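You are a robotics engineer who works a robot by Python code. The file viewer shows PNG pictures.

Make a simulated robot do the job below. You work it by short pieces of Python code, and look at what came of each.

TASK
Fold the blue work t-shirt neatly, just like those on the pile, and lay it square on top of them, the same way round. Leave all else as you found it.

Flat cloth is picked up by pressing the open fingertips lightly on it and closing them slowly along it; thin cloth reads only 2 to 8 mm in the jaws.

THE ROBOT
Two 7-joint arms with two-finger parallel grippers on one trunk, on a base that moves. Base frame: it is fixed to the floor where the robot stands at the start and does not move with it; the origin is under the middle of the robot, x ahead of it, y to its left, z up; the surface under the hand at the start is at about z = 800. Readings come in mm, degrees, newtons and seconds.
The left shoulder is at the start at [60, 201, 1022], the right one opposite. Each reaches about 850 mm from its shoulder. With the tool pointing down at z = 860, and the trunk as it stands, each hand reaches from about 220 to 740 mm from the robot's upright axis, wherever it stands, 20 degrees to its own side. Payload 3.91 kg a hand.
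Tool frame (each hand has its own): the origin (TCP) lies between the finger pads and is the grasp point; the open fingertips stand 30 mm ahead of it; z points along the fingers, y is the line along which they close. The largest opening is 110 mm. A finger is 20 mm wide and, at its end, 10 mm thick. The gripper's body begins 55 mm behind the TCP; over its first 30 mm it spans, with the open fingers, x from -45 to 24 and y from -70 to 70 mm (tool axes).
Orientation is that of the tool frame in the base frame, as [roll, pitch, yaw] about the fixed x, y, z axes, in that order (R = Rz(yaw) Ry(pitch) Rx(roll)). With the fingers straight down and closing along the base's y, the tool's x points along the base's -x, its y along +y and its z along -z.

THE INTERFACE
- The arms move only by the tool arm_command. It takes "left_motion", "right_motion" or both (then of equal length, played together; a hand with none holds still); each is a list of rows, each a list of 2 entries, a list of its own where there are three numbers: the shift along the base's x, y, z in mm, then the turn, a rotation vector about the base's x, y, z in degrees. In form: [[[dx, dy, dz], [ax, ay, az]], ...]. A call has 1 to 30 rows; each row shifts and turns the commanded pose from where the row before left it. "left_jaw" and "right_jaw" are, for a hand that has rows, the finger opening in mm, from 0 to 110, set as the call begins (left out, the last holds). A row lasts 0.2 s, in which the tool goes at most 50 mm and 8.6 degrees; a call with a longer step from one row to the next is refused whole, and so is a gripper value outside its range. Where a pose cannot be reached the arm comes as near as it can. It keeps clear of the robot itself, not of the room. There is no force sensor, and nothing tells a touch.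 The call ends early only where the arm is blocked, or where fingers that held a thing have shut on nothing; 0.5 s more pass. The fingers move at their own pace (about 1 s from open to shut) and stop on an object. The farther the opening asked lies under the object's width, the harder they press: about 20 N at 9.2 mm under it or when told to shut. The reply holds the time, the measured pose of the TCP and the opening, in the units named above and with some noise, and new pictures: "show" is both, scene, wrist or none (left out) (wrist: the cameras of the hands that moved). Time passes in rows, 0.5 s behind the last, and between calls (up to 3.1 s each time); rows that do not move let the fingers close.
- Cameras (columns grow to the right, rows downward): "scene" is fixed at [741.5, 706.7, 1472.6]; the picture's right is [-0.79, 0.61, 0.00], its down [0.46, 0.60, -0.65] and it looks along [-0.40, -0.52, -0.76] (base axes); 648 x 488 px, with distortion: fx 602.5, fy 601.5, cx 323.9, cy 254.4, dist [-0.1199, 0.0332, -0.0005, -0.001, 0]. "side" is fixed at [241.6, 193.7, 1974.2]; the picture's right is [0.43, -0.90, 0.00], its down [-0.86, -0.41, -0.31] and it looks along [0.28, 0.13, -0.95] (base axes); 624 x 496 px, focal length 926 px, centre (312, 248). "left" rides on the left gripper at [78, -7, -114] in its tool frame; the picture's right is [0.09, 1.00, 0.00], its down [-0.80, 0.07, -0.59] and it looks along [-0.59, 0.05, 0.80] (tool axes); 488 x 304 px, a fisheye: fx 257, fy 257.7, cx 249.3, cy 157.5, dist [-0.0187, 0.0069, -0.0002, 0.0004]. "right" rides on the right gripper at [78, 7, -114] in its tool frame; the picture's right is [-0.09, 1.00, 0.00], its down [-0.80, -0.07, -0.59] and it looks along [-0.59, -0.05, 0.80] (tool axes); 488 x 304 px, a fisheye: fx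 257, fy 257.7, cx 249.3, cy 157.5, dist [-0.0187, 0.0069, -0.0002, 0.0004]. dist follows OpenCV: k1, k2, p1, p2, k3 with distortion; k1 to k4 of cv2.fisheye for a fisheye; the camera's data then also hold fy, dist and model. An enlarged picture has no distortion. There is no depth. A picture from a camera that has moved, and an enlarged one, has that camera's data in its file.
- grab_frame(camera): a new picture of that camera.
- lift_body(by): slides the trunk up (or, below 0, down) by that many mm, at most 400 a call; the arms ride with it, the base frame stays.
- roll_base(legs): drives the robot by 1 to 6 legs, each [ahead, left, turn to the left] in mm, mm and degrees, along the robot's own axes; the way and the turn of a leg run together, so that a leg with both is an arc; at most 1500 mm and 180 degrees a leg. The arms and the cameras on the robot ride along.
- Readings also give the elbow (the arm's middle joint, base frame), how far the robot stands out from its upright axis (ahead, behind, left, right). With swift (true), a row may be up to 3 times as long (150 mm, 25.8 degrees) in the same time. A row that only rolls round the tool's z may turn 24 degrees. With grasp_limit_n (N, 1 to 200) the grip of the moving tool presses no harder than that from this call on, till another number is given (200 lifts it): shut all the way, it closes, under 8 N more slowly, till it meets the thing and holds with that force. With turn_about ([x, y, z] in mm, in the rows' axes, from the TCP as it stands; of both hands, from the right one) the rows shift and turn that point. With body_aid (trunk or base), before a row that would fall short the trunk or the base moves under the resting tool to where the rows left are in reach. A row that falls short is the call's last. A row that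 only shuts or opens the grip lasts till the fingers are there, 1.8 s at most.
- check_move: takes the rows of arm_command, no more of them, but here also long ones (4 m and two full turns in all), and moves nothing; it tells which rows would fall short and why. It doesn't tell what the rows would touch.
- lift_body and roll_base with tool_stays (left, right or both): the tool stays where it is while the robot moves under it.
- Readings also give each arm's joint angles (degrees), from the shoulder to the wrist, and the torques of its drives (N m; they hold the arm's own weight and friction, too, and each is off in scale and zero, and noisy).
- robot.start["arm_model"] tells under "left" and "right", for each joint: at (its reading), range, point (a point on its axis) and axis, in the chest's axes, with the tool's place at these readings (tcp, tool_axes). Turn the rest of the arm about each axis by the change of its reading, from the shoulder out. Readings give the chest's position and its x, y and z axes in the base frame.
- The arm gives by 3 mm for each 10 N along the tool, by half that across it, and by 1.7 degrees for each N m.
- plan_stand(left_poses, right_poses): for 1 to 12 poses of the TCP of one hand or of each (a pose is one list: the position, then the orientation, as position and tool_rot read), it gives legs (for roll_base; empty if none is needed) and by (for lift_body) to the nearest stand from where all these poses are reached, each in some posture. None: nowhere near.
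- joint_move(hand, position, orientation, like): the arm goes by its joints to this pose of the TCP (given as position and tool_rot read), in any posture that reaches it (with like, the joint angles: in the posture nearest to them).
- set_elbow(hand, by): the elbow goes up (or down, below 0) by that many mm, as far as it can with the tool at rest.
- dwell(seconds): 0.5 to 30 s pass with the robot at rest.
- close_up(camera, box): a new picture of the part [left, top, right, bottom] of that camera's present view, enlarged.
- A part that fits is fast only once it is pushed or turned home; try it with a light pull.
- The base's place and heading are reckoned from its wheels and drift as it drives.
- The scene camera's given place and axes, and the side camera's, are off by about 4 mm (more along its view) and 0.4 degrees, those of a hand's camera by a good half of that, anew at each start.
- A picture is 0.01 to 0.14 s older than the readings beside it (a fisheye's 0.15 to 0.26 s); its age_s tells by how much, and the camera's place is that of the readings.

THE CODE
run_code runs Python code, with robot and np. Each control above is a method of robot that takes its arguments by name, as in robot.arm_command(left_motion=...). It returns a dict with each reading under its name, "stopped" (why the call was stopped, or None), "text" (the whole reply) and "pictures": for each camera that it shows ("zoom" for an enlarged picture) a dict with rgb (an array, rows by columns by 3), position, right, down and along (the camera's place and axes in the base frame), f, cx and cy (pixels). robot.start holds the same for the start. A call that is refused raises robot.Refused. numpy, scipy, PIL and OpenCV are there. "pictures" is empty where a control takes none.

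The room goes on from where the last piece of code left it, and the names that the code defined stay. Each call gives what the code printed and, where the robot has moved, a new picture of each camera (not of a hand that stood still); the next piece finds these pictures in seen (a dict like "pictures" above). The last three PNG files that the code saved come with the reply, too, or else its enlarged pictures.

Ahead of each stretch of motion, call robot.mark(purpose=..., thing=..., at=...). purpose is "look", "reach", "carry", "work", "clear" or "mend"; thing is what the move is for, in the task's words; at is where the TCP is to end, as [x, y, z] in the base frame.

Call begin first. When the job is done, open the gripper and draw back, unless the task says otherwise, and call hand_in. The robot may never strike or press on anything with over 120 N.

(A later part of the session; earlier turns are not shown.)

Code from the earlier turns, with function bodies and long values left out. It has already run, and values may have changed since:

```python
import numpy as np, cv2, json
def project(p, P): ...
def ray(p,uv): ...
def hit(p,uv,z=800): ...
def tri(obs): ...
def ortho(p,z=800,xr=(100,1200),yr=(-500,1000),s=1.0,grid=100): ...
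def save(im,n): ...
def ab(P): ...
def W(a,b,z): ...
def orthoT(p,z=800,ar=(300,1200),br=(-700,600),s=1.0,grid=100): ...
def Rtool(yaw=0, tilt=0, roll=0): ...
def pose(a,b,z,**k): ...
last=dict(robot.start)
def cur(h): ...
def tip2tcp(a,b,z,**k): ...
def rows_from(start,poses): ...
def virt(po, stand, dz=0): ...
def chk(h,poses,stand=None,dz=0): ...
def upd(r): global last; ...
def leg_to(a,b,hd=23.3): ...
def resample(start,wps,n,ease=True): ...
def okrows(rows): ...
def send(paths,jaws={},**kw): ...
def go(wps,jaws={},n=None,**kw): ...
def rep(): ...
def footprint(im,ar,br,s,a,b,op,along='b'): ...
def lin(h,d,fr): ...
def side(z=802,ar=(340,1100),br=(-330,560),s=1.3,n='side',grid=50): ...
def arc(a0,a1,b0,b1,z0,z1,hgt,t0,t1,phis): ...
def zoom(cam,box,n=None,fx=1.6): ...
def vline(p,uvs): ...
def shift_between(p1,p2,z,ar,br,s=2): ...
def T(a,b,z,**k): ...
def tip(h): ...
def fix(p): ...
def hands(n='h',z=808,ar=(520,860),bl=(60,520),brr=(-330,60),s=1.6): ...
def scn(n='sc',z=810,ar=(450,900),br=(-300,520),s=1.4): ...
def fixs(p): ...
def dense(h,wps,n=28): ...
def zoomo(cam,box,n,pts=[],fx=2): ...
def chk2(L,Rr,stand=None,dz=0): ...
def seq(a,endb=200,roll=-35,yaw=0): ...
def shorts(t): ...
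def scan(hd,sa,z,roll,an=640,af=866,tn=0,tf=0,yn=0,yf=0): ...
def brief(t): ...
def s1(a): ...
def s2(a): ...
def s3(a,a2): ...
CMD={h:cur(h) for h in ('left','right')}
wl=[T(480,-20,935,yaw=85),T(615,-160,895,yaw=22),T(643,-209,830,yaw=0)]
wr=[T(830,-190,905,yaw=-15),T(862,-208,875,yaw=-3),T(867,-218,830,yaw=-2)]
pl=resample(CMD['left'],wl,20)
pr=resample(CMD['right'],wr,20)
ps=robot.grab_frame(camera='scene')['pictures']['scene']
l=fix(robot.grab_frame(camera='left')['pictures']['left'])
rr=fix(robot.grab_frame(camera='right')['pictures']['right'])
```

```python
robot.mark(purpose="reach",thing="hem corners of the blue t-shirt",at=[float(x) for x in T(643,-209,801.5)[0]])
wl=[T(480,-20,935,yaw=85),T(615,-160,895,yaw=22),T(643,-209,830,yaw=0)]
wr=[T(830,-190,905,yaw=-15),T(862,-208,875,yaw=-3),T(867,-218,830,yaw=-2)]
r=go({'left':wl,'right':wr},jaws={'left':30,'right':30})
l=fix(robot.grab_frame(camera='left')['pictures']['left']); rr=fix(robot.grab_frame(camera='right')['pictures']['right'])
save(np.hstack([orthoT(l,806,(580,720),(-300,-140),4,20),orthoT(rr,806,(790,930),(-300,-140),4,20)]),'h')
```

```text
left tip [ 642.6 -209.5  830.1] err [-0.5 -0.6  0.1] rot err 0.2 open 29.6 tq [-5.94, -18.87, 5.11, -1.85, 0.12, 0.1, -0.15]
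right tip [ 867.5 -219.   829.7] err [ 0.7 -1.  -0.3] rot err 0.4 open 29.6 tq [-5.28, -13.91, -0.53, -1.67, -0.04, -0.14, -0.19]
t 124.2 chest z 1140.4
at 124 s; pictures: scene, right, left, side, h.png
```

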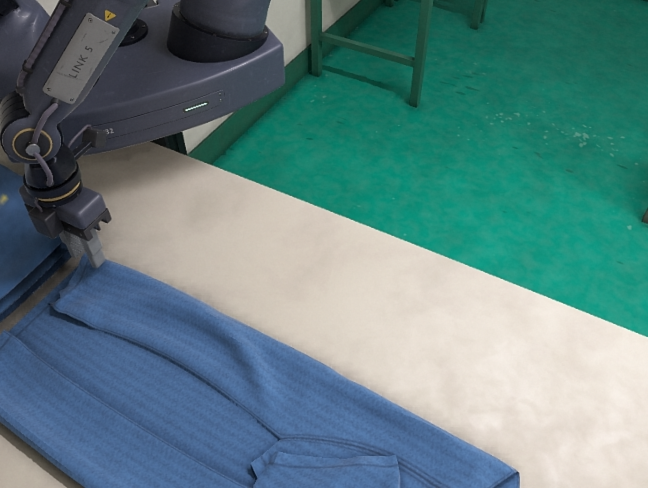

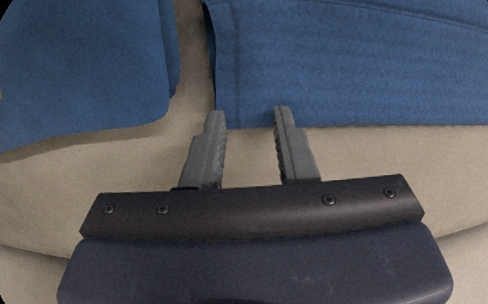

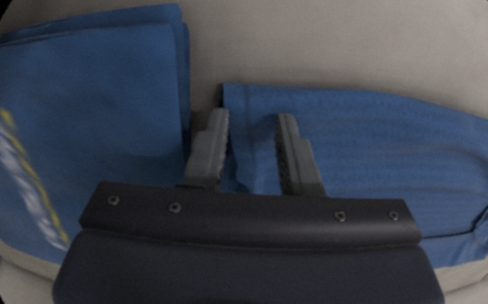

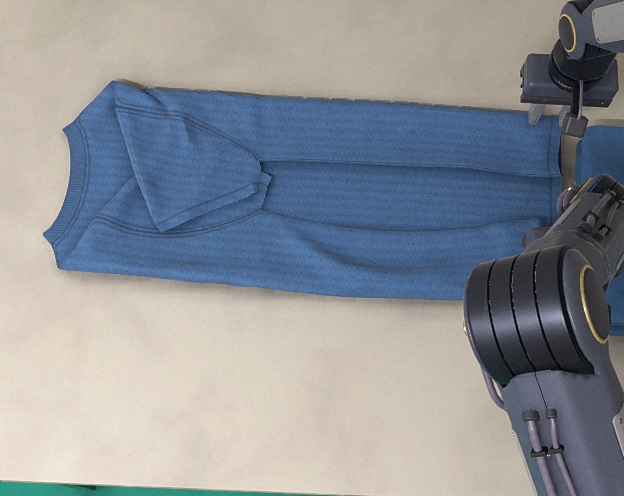

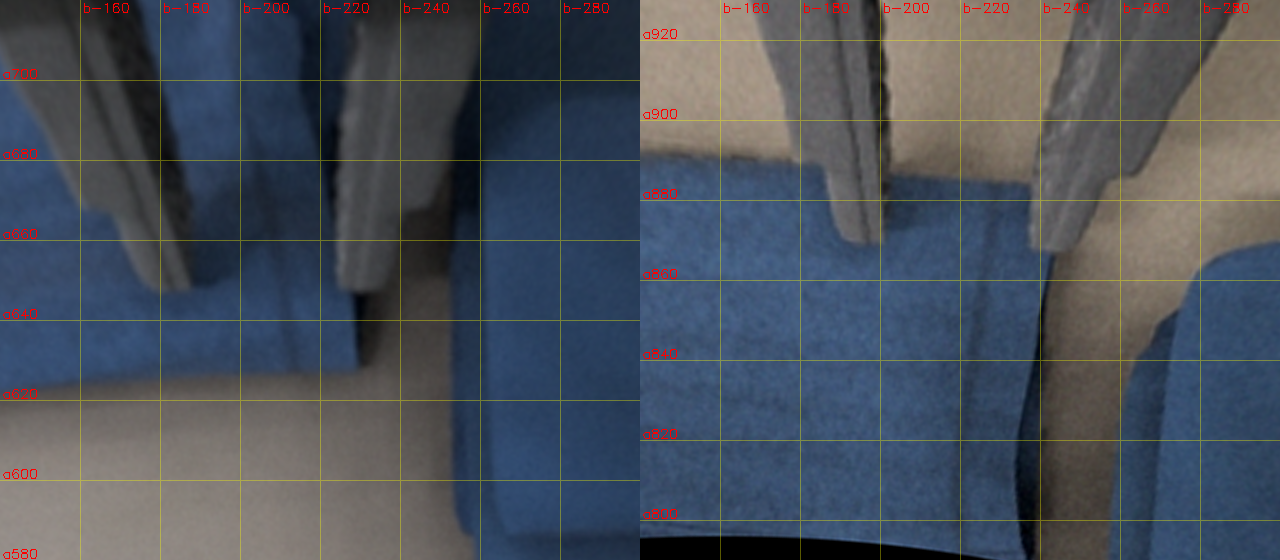

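```python
r=go({'left':[T(643,-206.5,801.5,yaw=2)],'right':[T(866.5,-217,801.5,yaw=-2)]},n=4)
l=fix(robot.grab_frame(camera='left')['pictures']['left']); rr=fix(robot.grab_frame(camera='right')['pictures']['right'])
zl=robot.close_up(camera='left',box=[170,60,330,200])['pictures']['zoom']; zr=robot.close_up(camera='right',box=[170,60,330,200])['pictures']['zoom']
save(np.clip(np.hstack([zl['rgb'],zr['rgb']]).astype(float)*1.4,0,255).astype(np.uint8),'h')
```

```text
left tip [ 643.  -207.4  805.7] err [-0.  -1.   4.2] rot err 0.1 open 29.9 tq [-4.7, -13.96, 3.23, -1.31, 0.21, -0.03, 0.01]
right tip [ 866.7 -218.   804.5] err [ 0.3 -1.   3. ] rot err 0.4 open 29.3 tq [-4.97, -11.65, -0.1, -1.31, 0.1, -0.14, -0.19]
t 125.3 chest z 1140.9
at 125 s; pictures: scene, right, left, side, h.png
```

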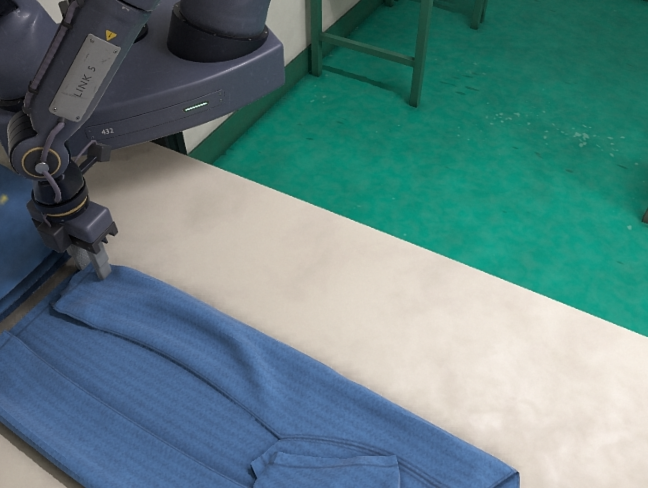

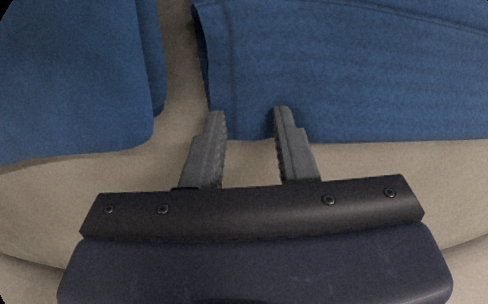

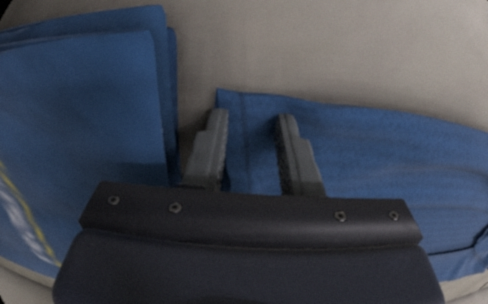

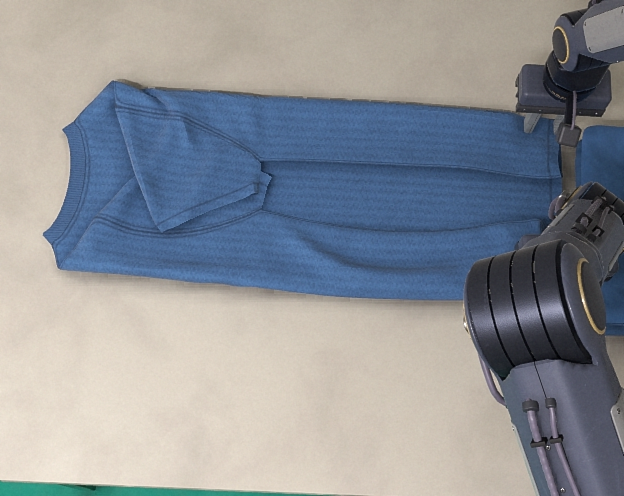

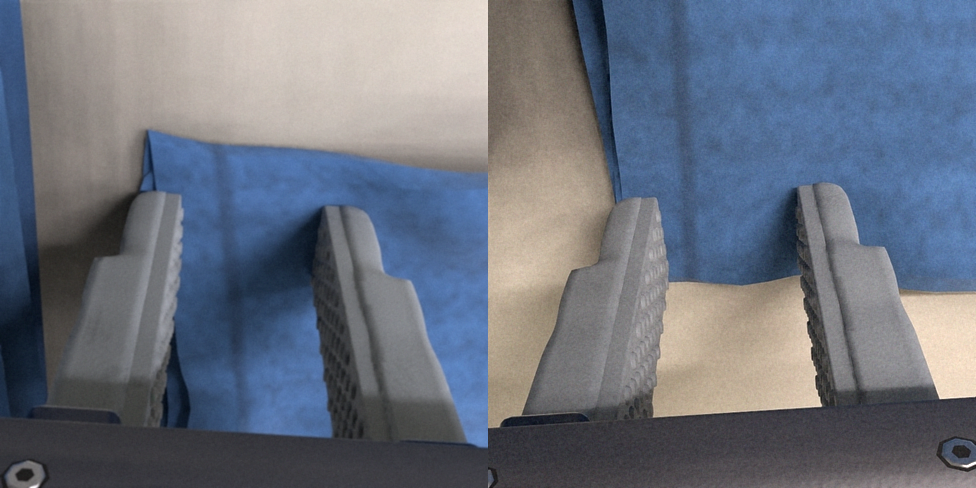

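```python
fr=[0.3,0.7,1,1,1,1]
r=send({'left':lin('left',(0,11,1.2),fr),'right':lin('right',(0,11,0.3),fr)},jaws={'left':0,'right':0},grasp_limit_n=7)
zl=robot.close_up(camera='left',box=[170,60,330,200])['pictures']['zoom']; zr=robot.close_up(camera='right',box=[170,60,330,200])['pictures']['zoom']
save(np.clip(np.hstack([zl['rgb'],zr['rgb']]).astype(float)*1.4,0,255).astype(np.uint8),'h')
```

```text
left tip [ 643.4 -196.3  805.6] err [ 0.4 -0.6  2.9] rot err 0.4 open 12.2 tq [-5.3, -14.69, 3.69, -1.4, 0.2, 0.36, -0.13]
right tip [ 867.1 -206.3  804.3] err [ 0.7 -0.3  2.5] rot err 0.4 open 9.6 tq [-4.17, -11.26, -0.03, -1.13, -0.05, -0.24, -0.16]
t 127.4 chest z 1140.4
at 127 s; pictures: scene, right, left, side, h.png
```

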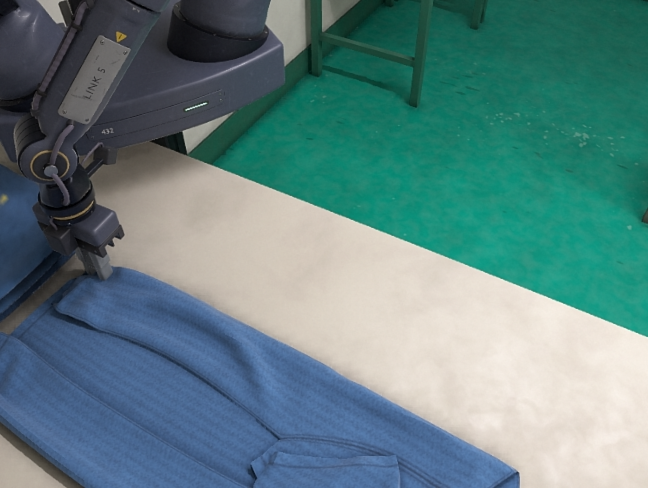

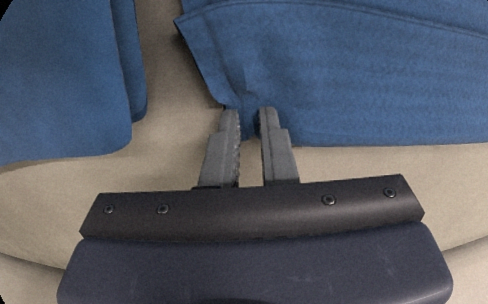

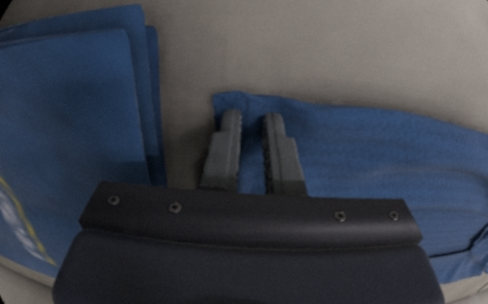

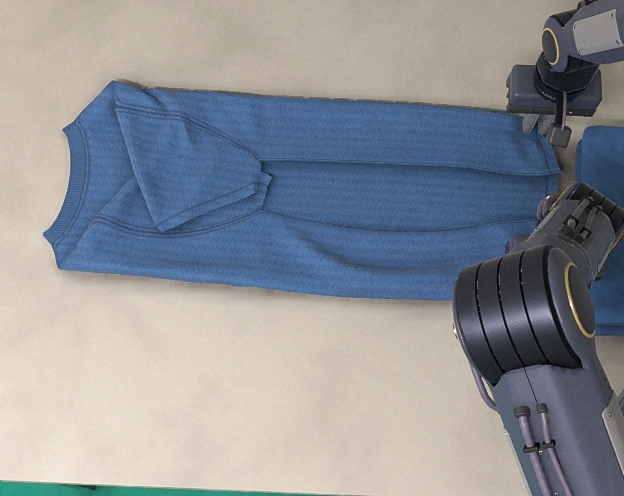

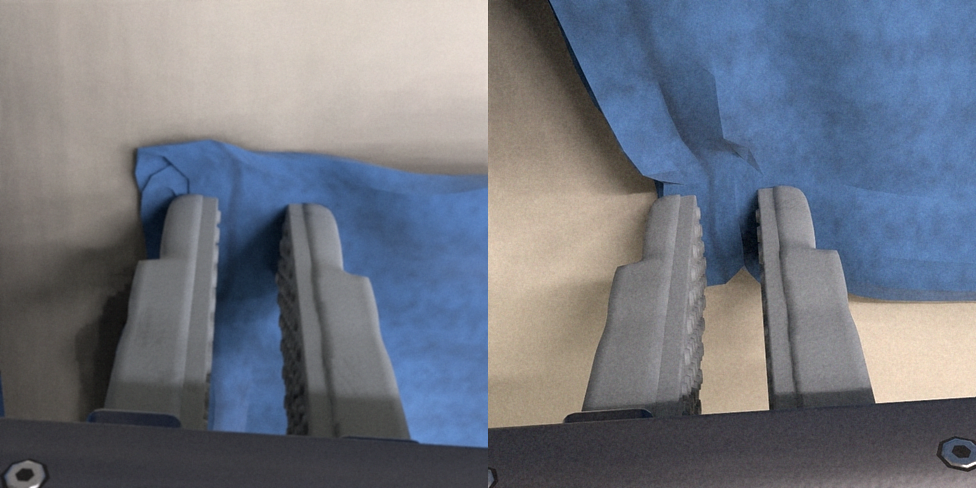

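```python
fr=[0.5,1,1]
r=send({'left':lin('left',(0,3,1.5),fr),'right':lin('right',(0,2,1.0),fr)},jaws={'left':0,'right':0},grasp_limit_n=20)
zl=robot.close_up(camera='left',box=[170,60,330,200])['pictures']['zoom']; zr=robot.close_up(camera='right',box=[170,60,330,200])['pictures']['zoom']
save(np.clip(np.hstack([zl['rgb'],zr['rgb']]).astype(float)*1.4,0,255).astype(np.uint8),'h')
```

```text
left tip [ 643.3 -193.4  805.7] err [ 0.4 -0.9  1.5] rot err 0.3 open 0.0 tq [-4.93, -17.14, 3.78, -1.18, -0.1, 0.32, -0.1]
right tip [ 867.  -205.3  804.6] err [ 0.6 -1.4  1.8] rot err 0.1 open 2.3 tq [-5.78, -12.34, 0.5, -1.54, 0.07, -0.14, -0.13]
t 129.1 chest z 1140.4
at 129 s; pictures: scene, right, left, side, h.png
```

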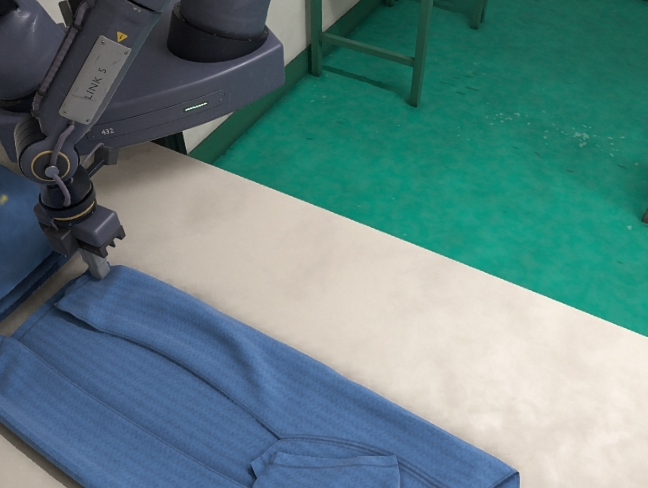

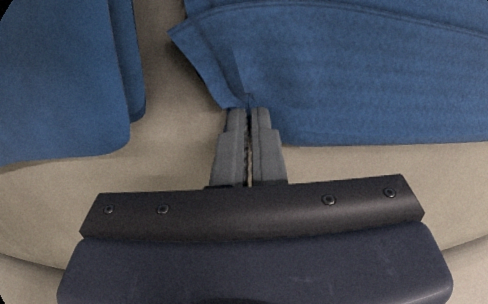

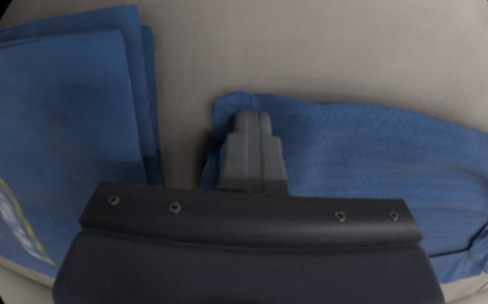

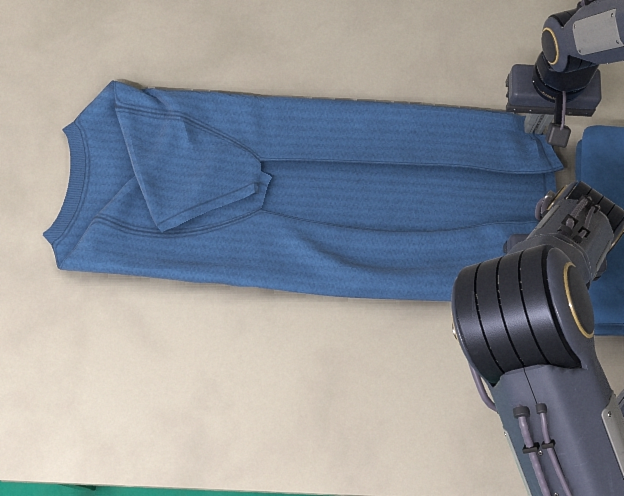

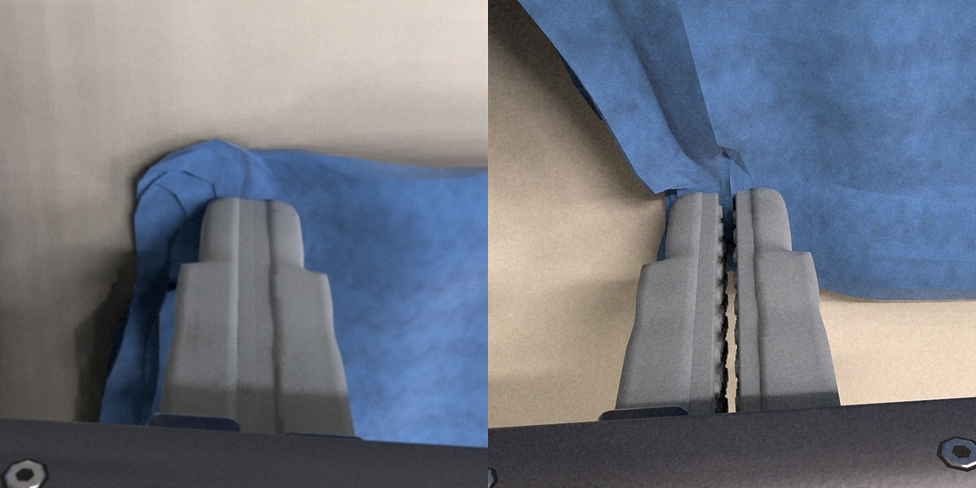

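```python
z1=zoomo('right',[170,0,290,150],'z1',fx=2)
z2=zoomo('scene',[0,230,140,350],'z2',fx=1.5)
z3=zoomo('side',[500,90,600,230],'z3',fx=1.5)
```

```text
at 129 s; pictures: z1.png, z2.png, z3.png
```

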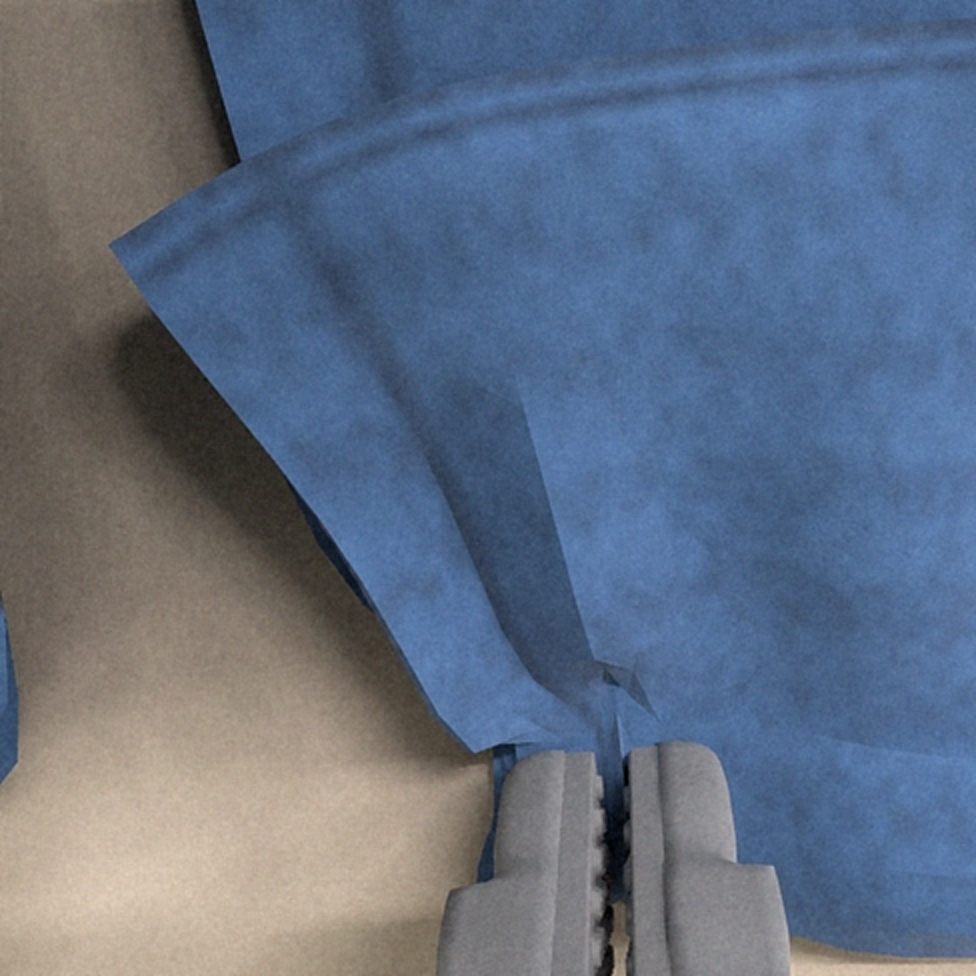

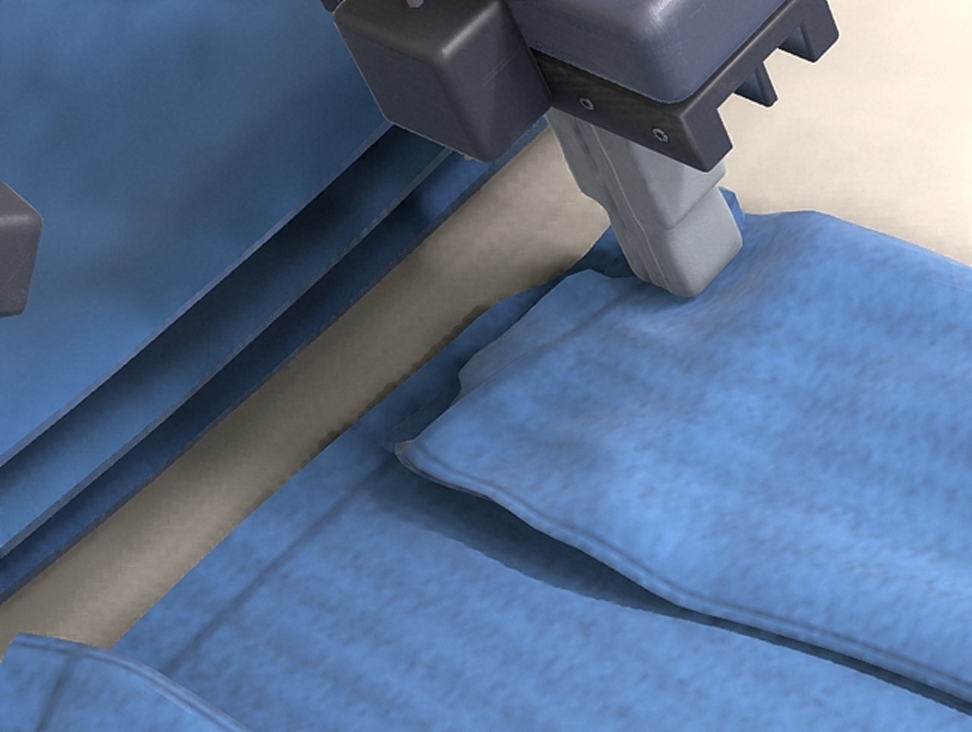

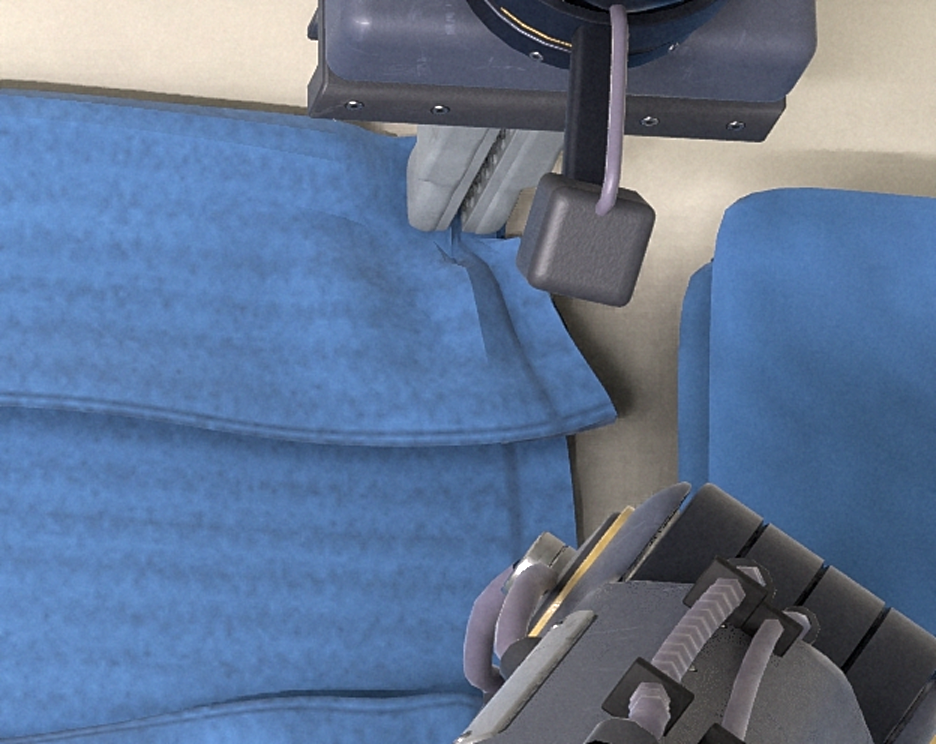

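```python
robot.mark(purpose="mend",thing="near hem corner of the blue t-shirt",at=[float(x) for x in T(648,-201,801.5)[0]])
r=send({'left':[T(644,-194,814,yaw=2,roll=1),T(646,-197,820,yaw=2,roll=3),T(648,-200,820,yaw=2,roll=5)]},jaws={'left':44})
l=fix(robot.grab_frame(camera='left')['pictures']['left'])
save(orthoT(l,805,(590,730),(-290,-140),5,10),'h')
z1=zoomo('left',[150,40,330,200],'z1',fx=2)
z2=zoomo('scene',[0,230,140,350],'z2',fx=1.5)
```

```text
left tip [ 647.8 -199.8  820.4] err [-0.2  0.2  0.4] rot err 0.2 open 43.5 tq [-6.29, -18.22, 4.38, -2.12, -0.02, 0.11, -0.05]
right tip [ 867.1 -205.   804.6] err [ 0.6 -1.   1.8] rot err 0.1 open 2.3 tq [-5.24, -12.4, 0.59, -1.6, 0.08, -0.24, -0.22]
t 130.3 chest z 1140.4
at 130 s; pictures: scene, left, side, h.png, z1.png, z2.png
```

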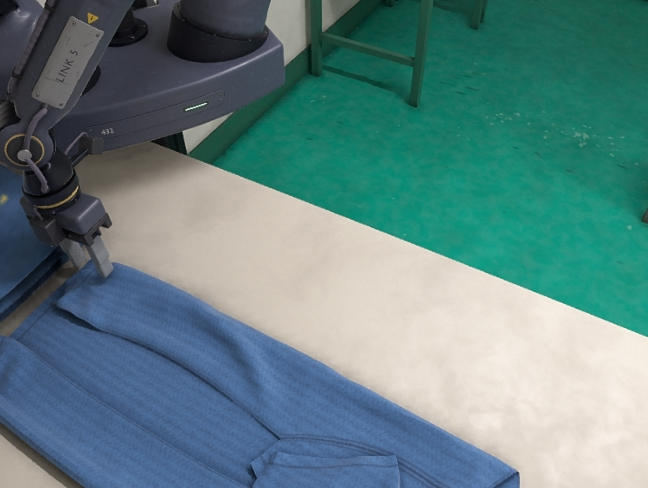

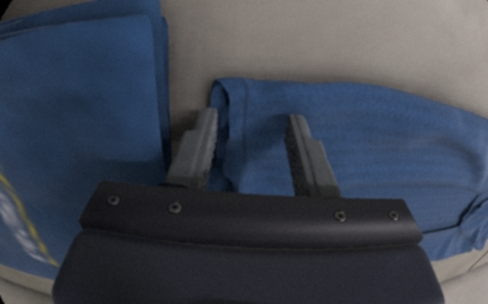

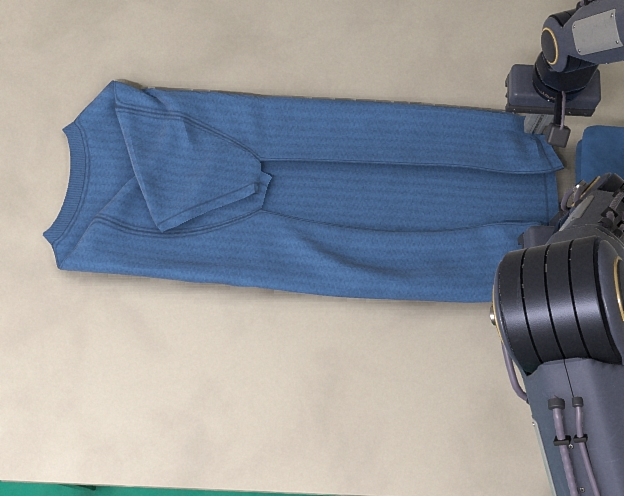

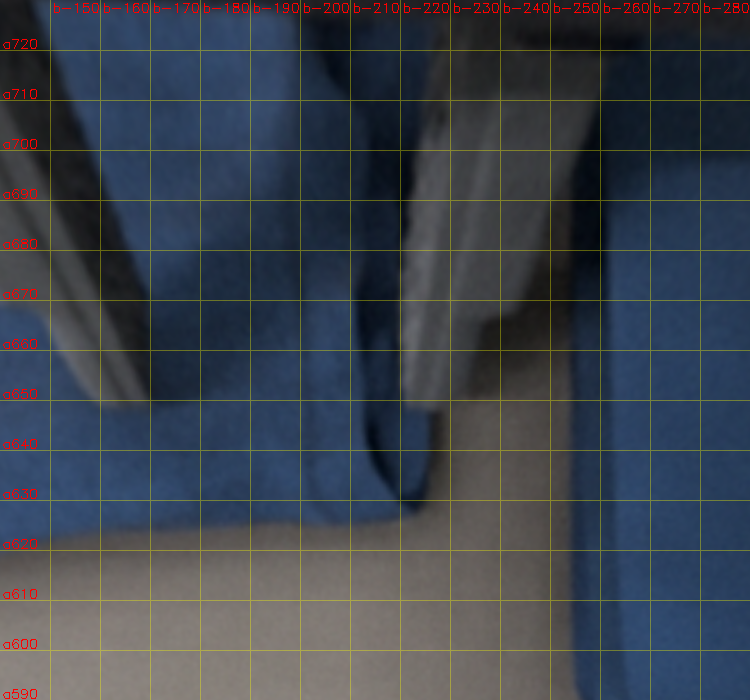

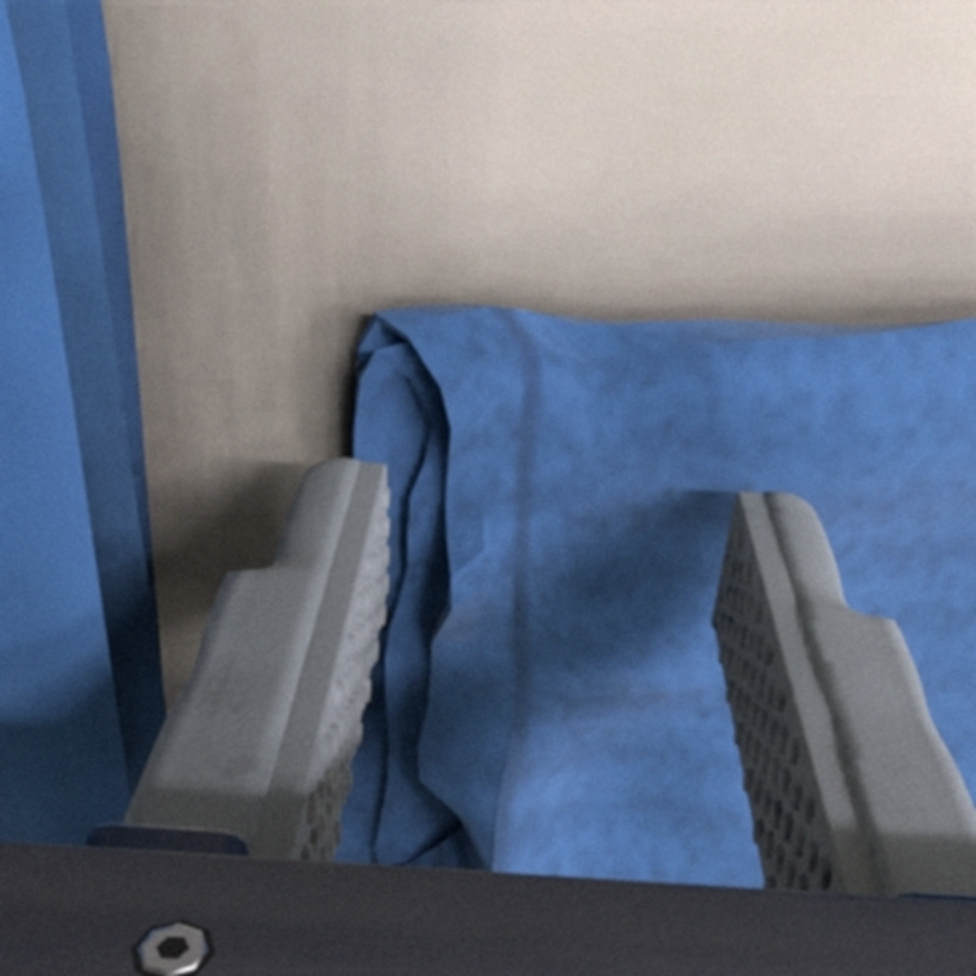

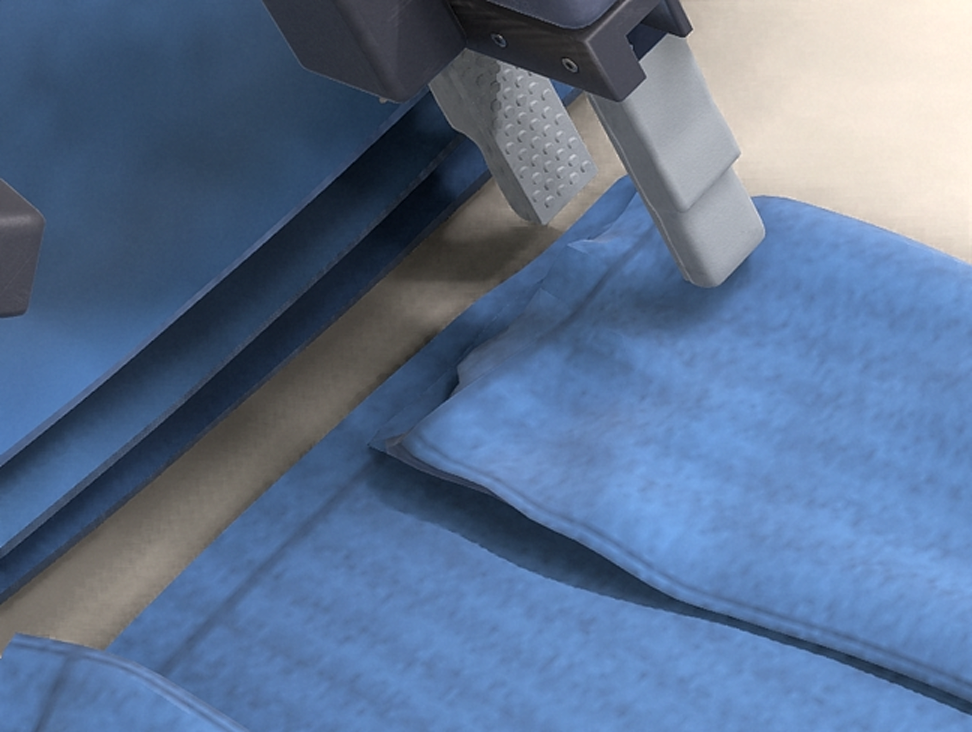

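```python
seq=[T(646,-203,812,yaw=1,roll=5),T(645,-204.5,804,yaw=0,roll=5),T(645,-204.5,800.3,yaw=0,roll=5)]
r=send({'left':seq})
z1=zoomo('left',[150,40,330,200],'z1',fx=1.5)
```

```text
left tip [ 645.2 -204.7  805.3] err [ 0.2 -0.1  5. ] rot err 0.2 open 43.2 tq [-4.58, -14.12, 3.52, -0.96, 0.13, -0.29, -0.12]
right tip [ 866.9 -205.   804.7] err [ 0.4 -1.   1.9] rot err 0.1 open 2.3 tq [-4.88, -12.42, 0.51, -1.52, 0.09, -0.12, -0.21]
t 131.2 chest z 1139.9
at 131 s; pictures: scene, left, side, z1.png
```

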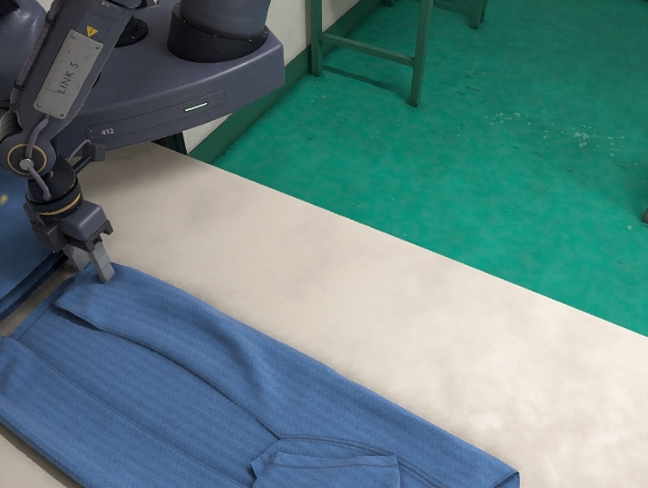

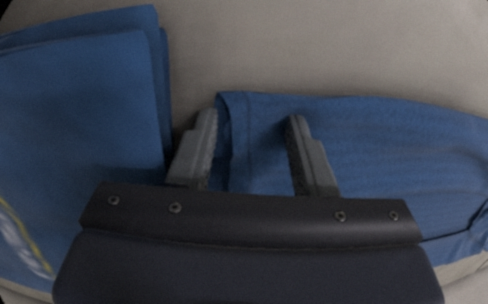

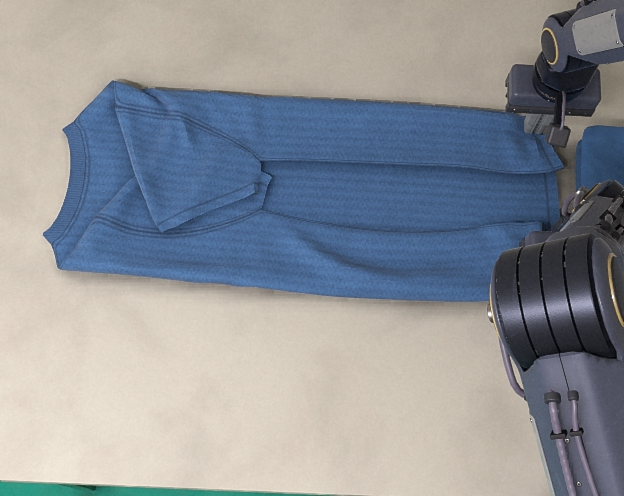

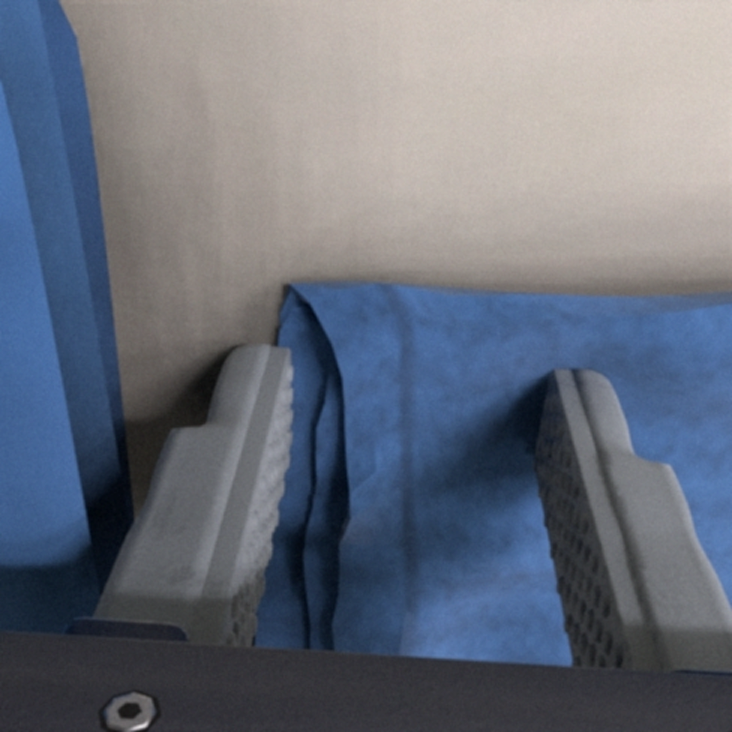

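```python
n=12
seq=[T(645,-204.5+14*min(1,(i+0.5)/n),801.3,yaw=0,roll=3.5) for i in range(n)]
r=send({'left':seq},jaws={'left':0},grasp_limit_n=7)
z1=zoomo('left',[150,40,330,200],'z1',fx=1.5)
z2=zoomo('scene',[0,230,140,350],'z2',fx=1.5)
```

```text
left tip [ 645.2 -190.8  804.8] err [0.2 0.4 3.6] rot err 0.2 open 13.6 tq [-3.96, -15.55, 3.05, -0.96, 0.07, 0.32, -0.12]
right tip [ 867.  -205.1  804.6] err [ 0.6 -1.1  1.8] rot err 0.1 open 2.3 tq [-5.06, -12.81, 0.2, -1.07, -0.03, -0.24, -0.16]
t 134.0 chest z 1139.6
at 134 s; pictures: scene, left, side, z1.png, z2.png
```

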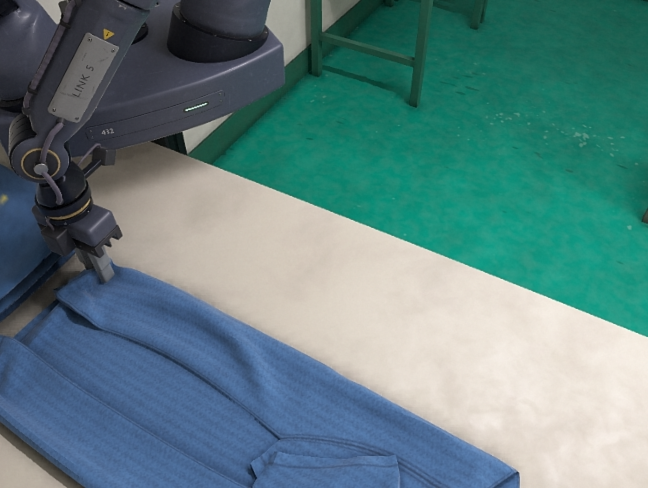

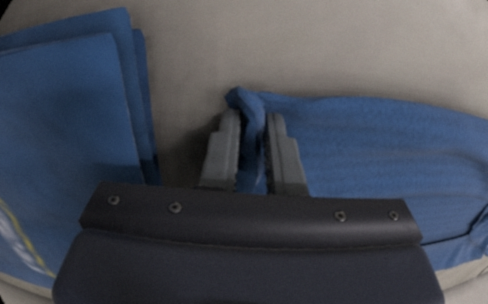

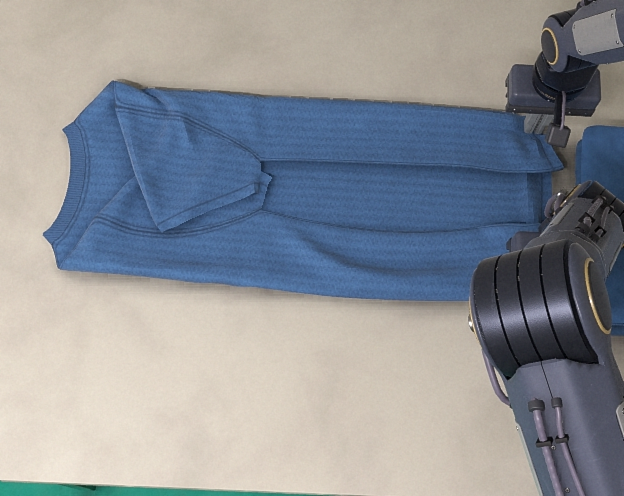

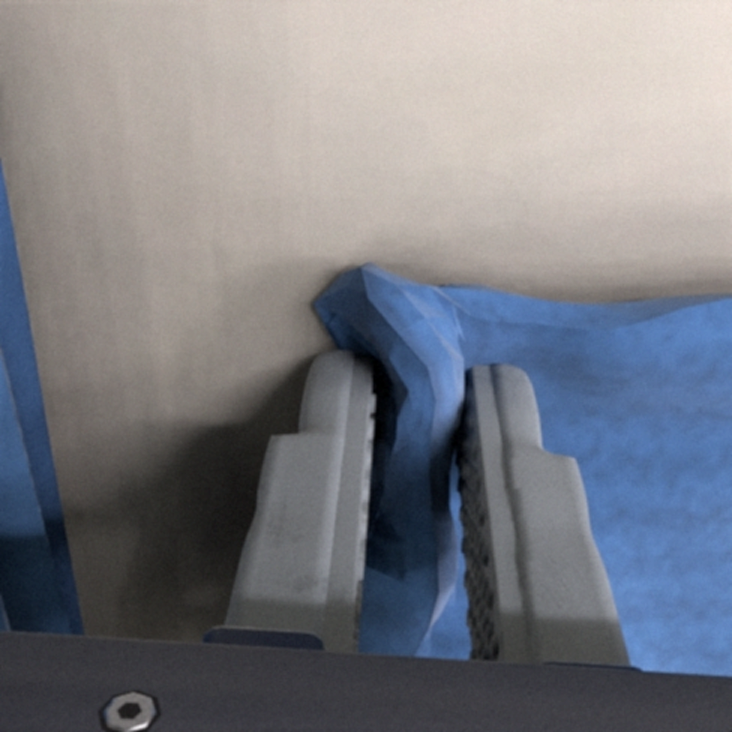

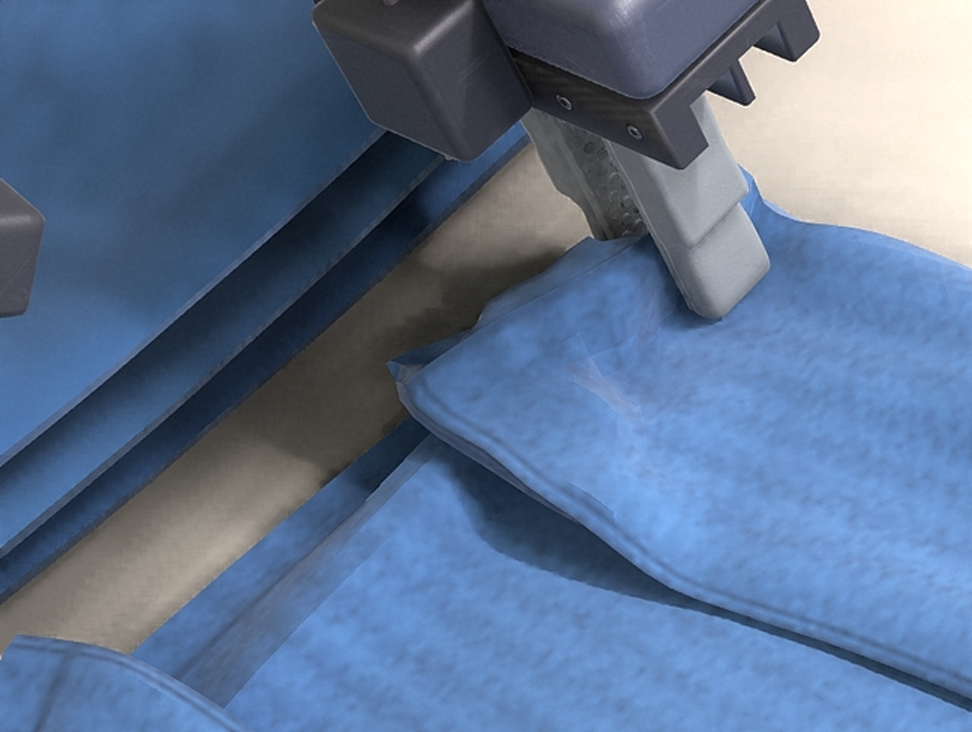

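```python
r=send({'left':lin('left',(0,2.5,0.5),[0.5,1,1])},jaws={'left':0},grasp_limit_n=20)
z1=zoomo('left',[150,40,330,200],'z1',fx=1.5)
```

```text
left tip [ 645.  -189.2  805. ] err [-0.  -0.5  3.3] rot err 0.3 open 7.5 tq [-3.96, -15.51, 2.35, -1.03, -0.12, 0.46, -0.16]
right tip [ 867.  -205.1  804.6] err [ 0.6 -1.1  1.8] rot err 0.1 open 2.3 tq [-5.06, -13.26, 0.45, -1.22, 0.01, -0.23, -0.23]
t 134.7 chest z 1139.6
at 135 s; pictures: scene, left, side, z1.png
```

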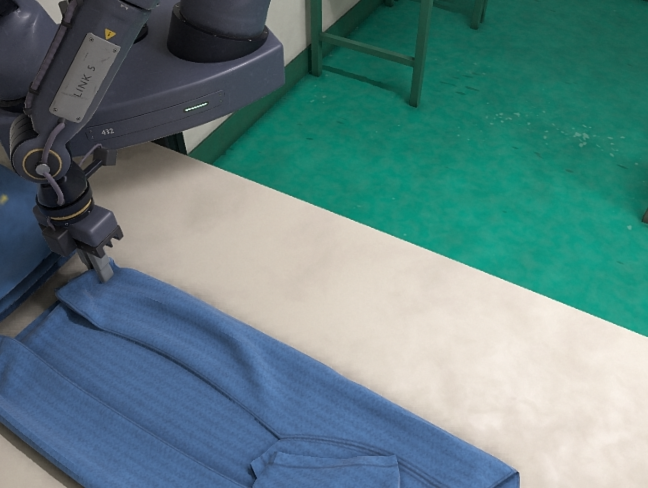

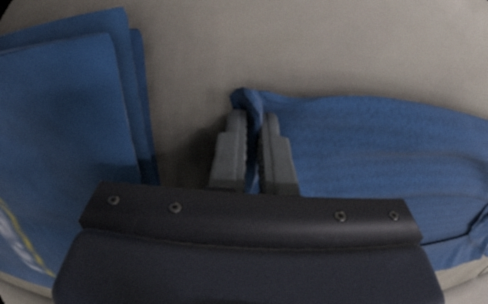

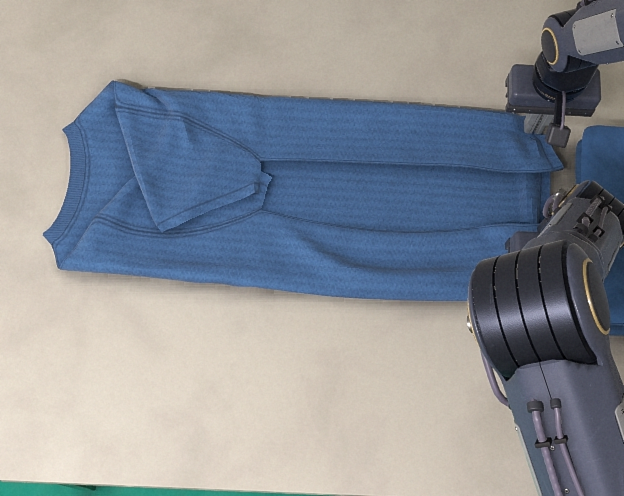

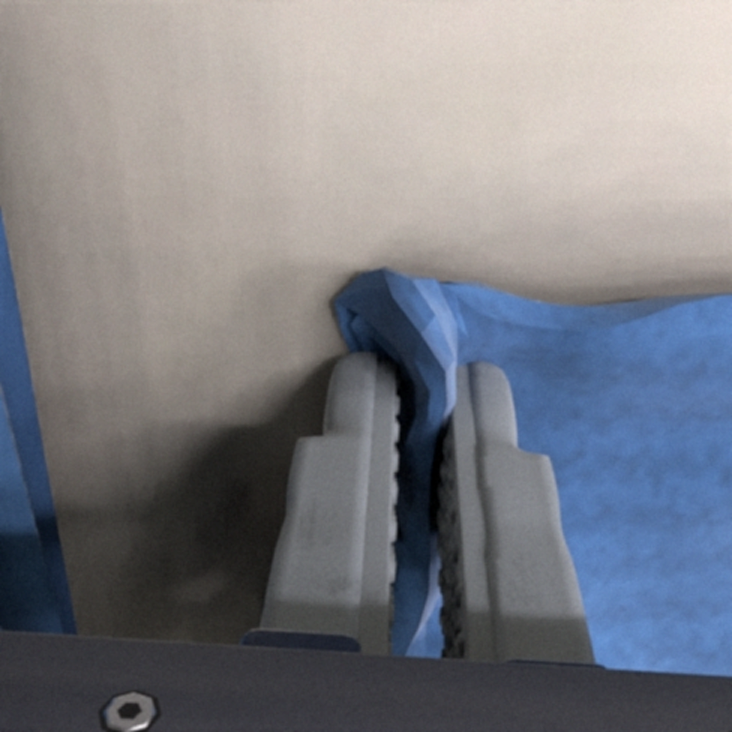

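```python
robot.mark(purpose="mend",thing="far hem corner of the blue t-shirt",at=[float(x) for x in T(863,-213,801)[0]])
r=send({'right':[T(866.5,-205,806,yaw=-2,roll=0.5),T(866,-207,812,yaw=-2,roll=1.5),T(865,-210,818,yaw=-2,roll=3),T(864,-212,818,yaw=-2,roll=3.5)]},jaws={'right':44})
rr=fix(robot.grab_frame(camera='right')['pictures']['right'])
save(orthoT(rr,803,(780,920),(-290,-140),5,10),'h')
z1=zoomo('right',[150,10,330,190],'z1',fx=2)
```

```text
left tip [ 645.1 -188.9  805. ] err [ 0.  -0.2  3.3] rot err 0.3 open 7.5 tq [-4.59, -15.51, 2.91, -1.08, -0.07, 0.48, -0.05]
right tip [ 864.5 -212.6  818.6] err [ 0.7 -0.7  0.6] rot err 0.3 open 44.1 tq [-4.86, -14.98, 0.29, -1.48, -0.01, 0.01, -0.26]
t 135.9 chest z 1139.5
at 136 s; pictures: scene, right, side, h.png, z1.png
```

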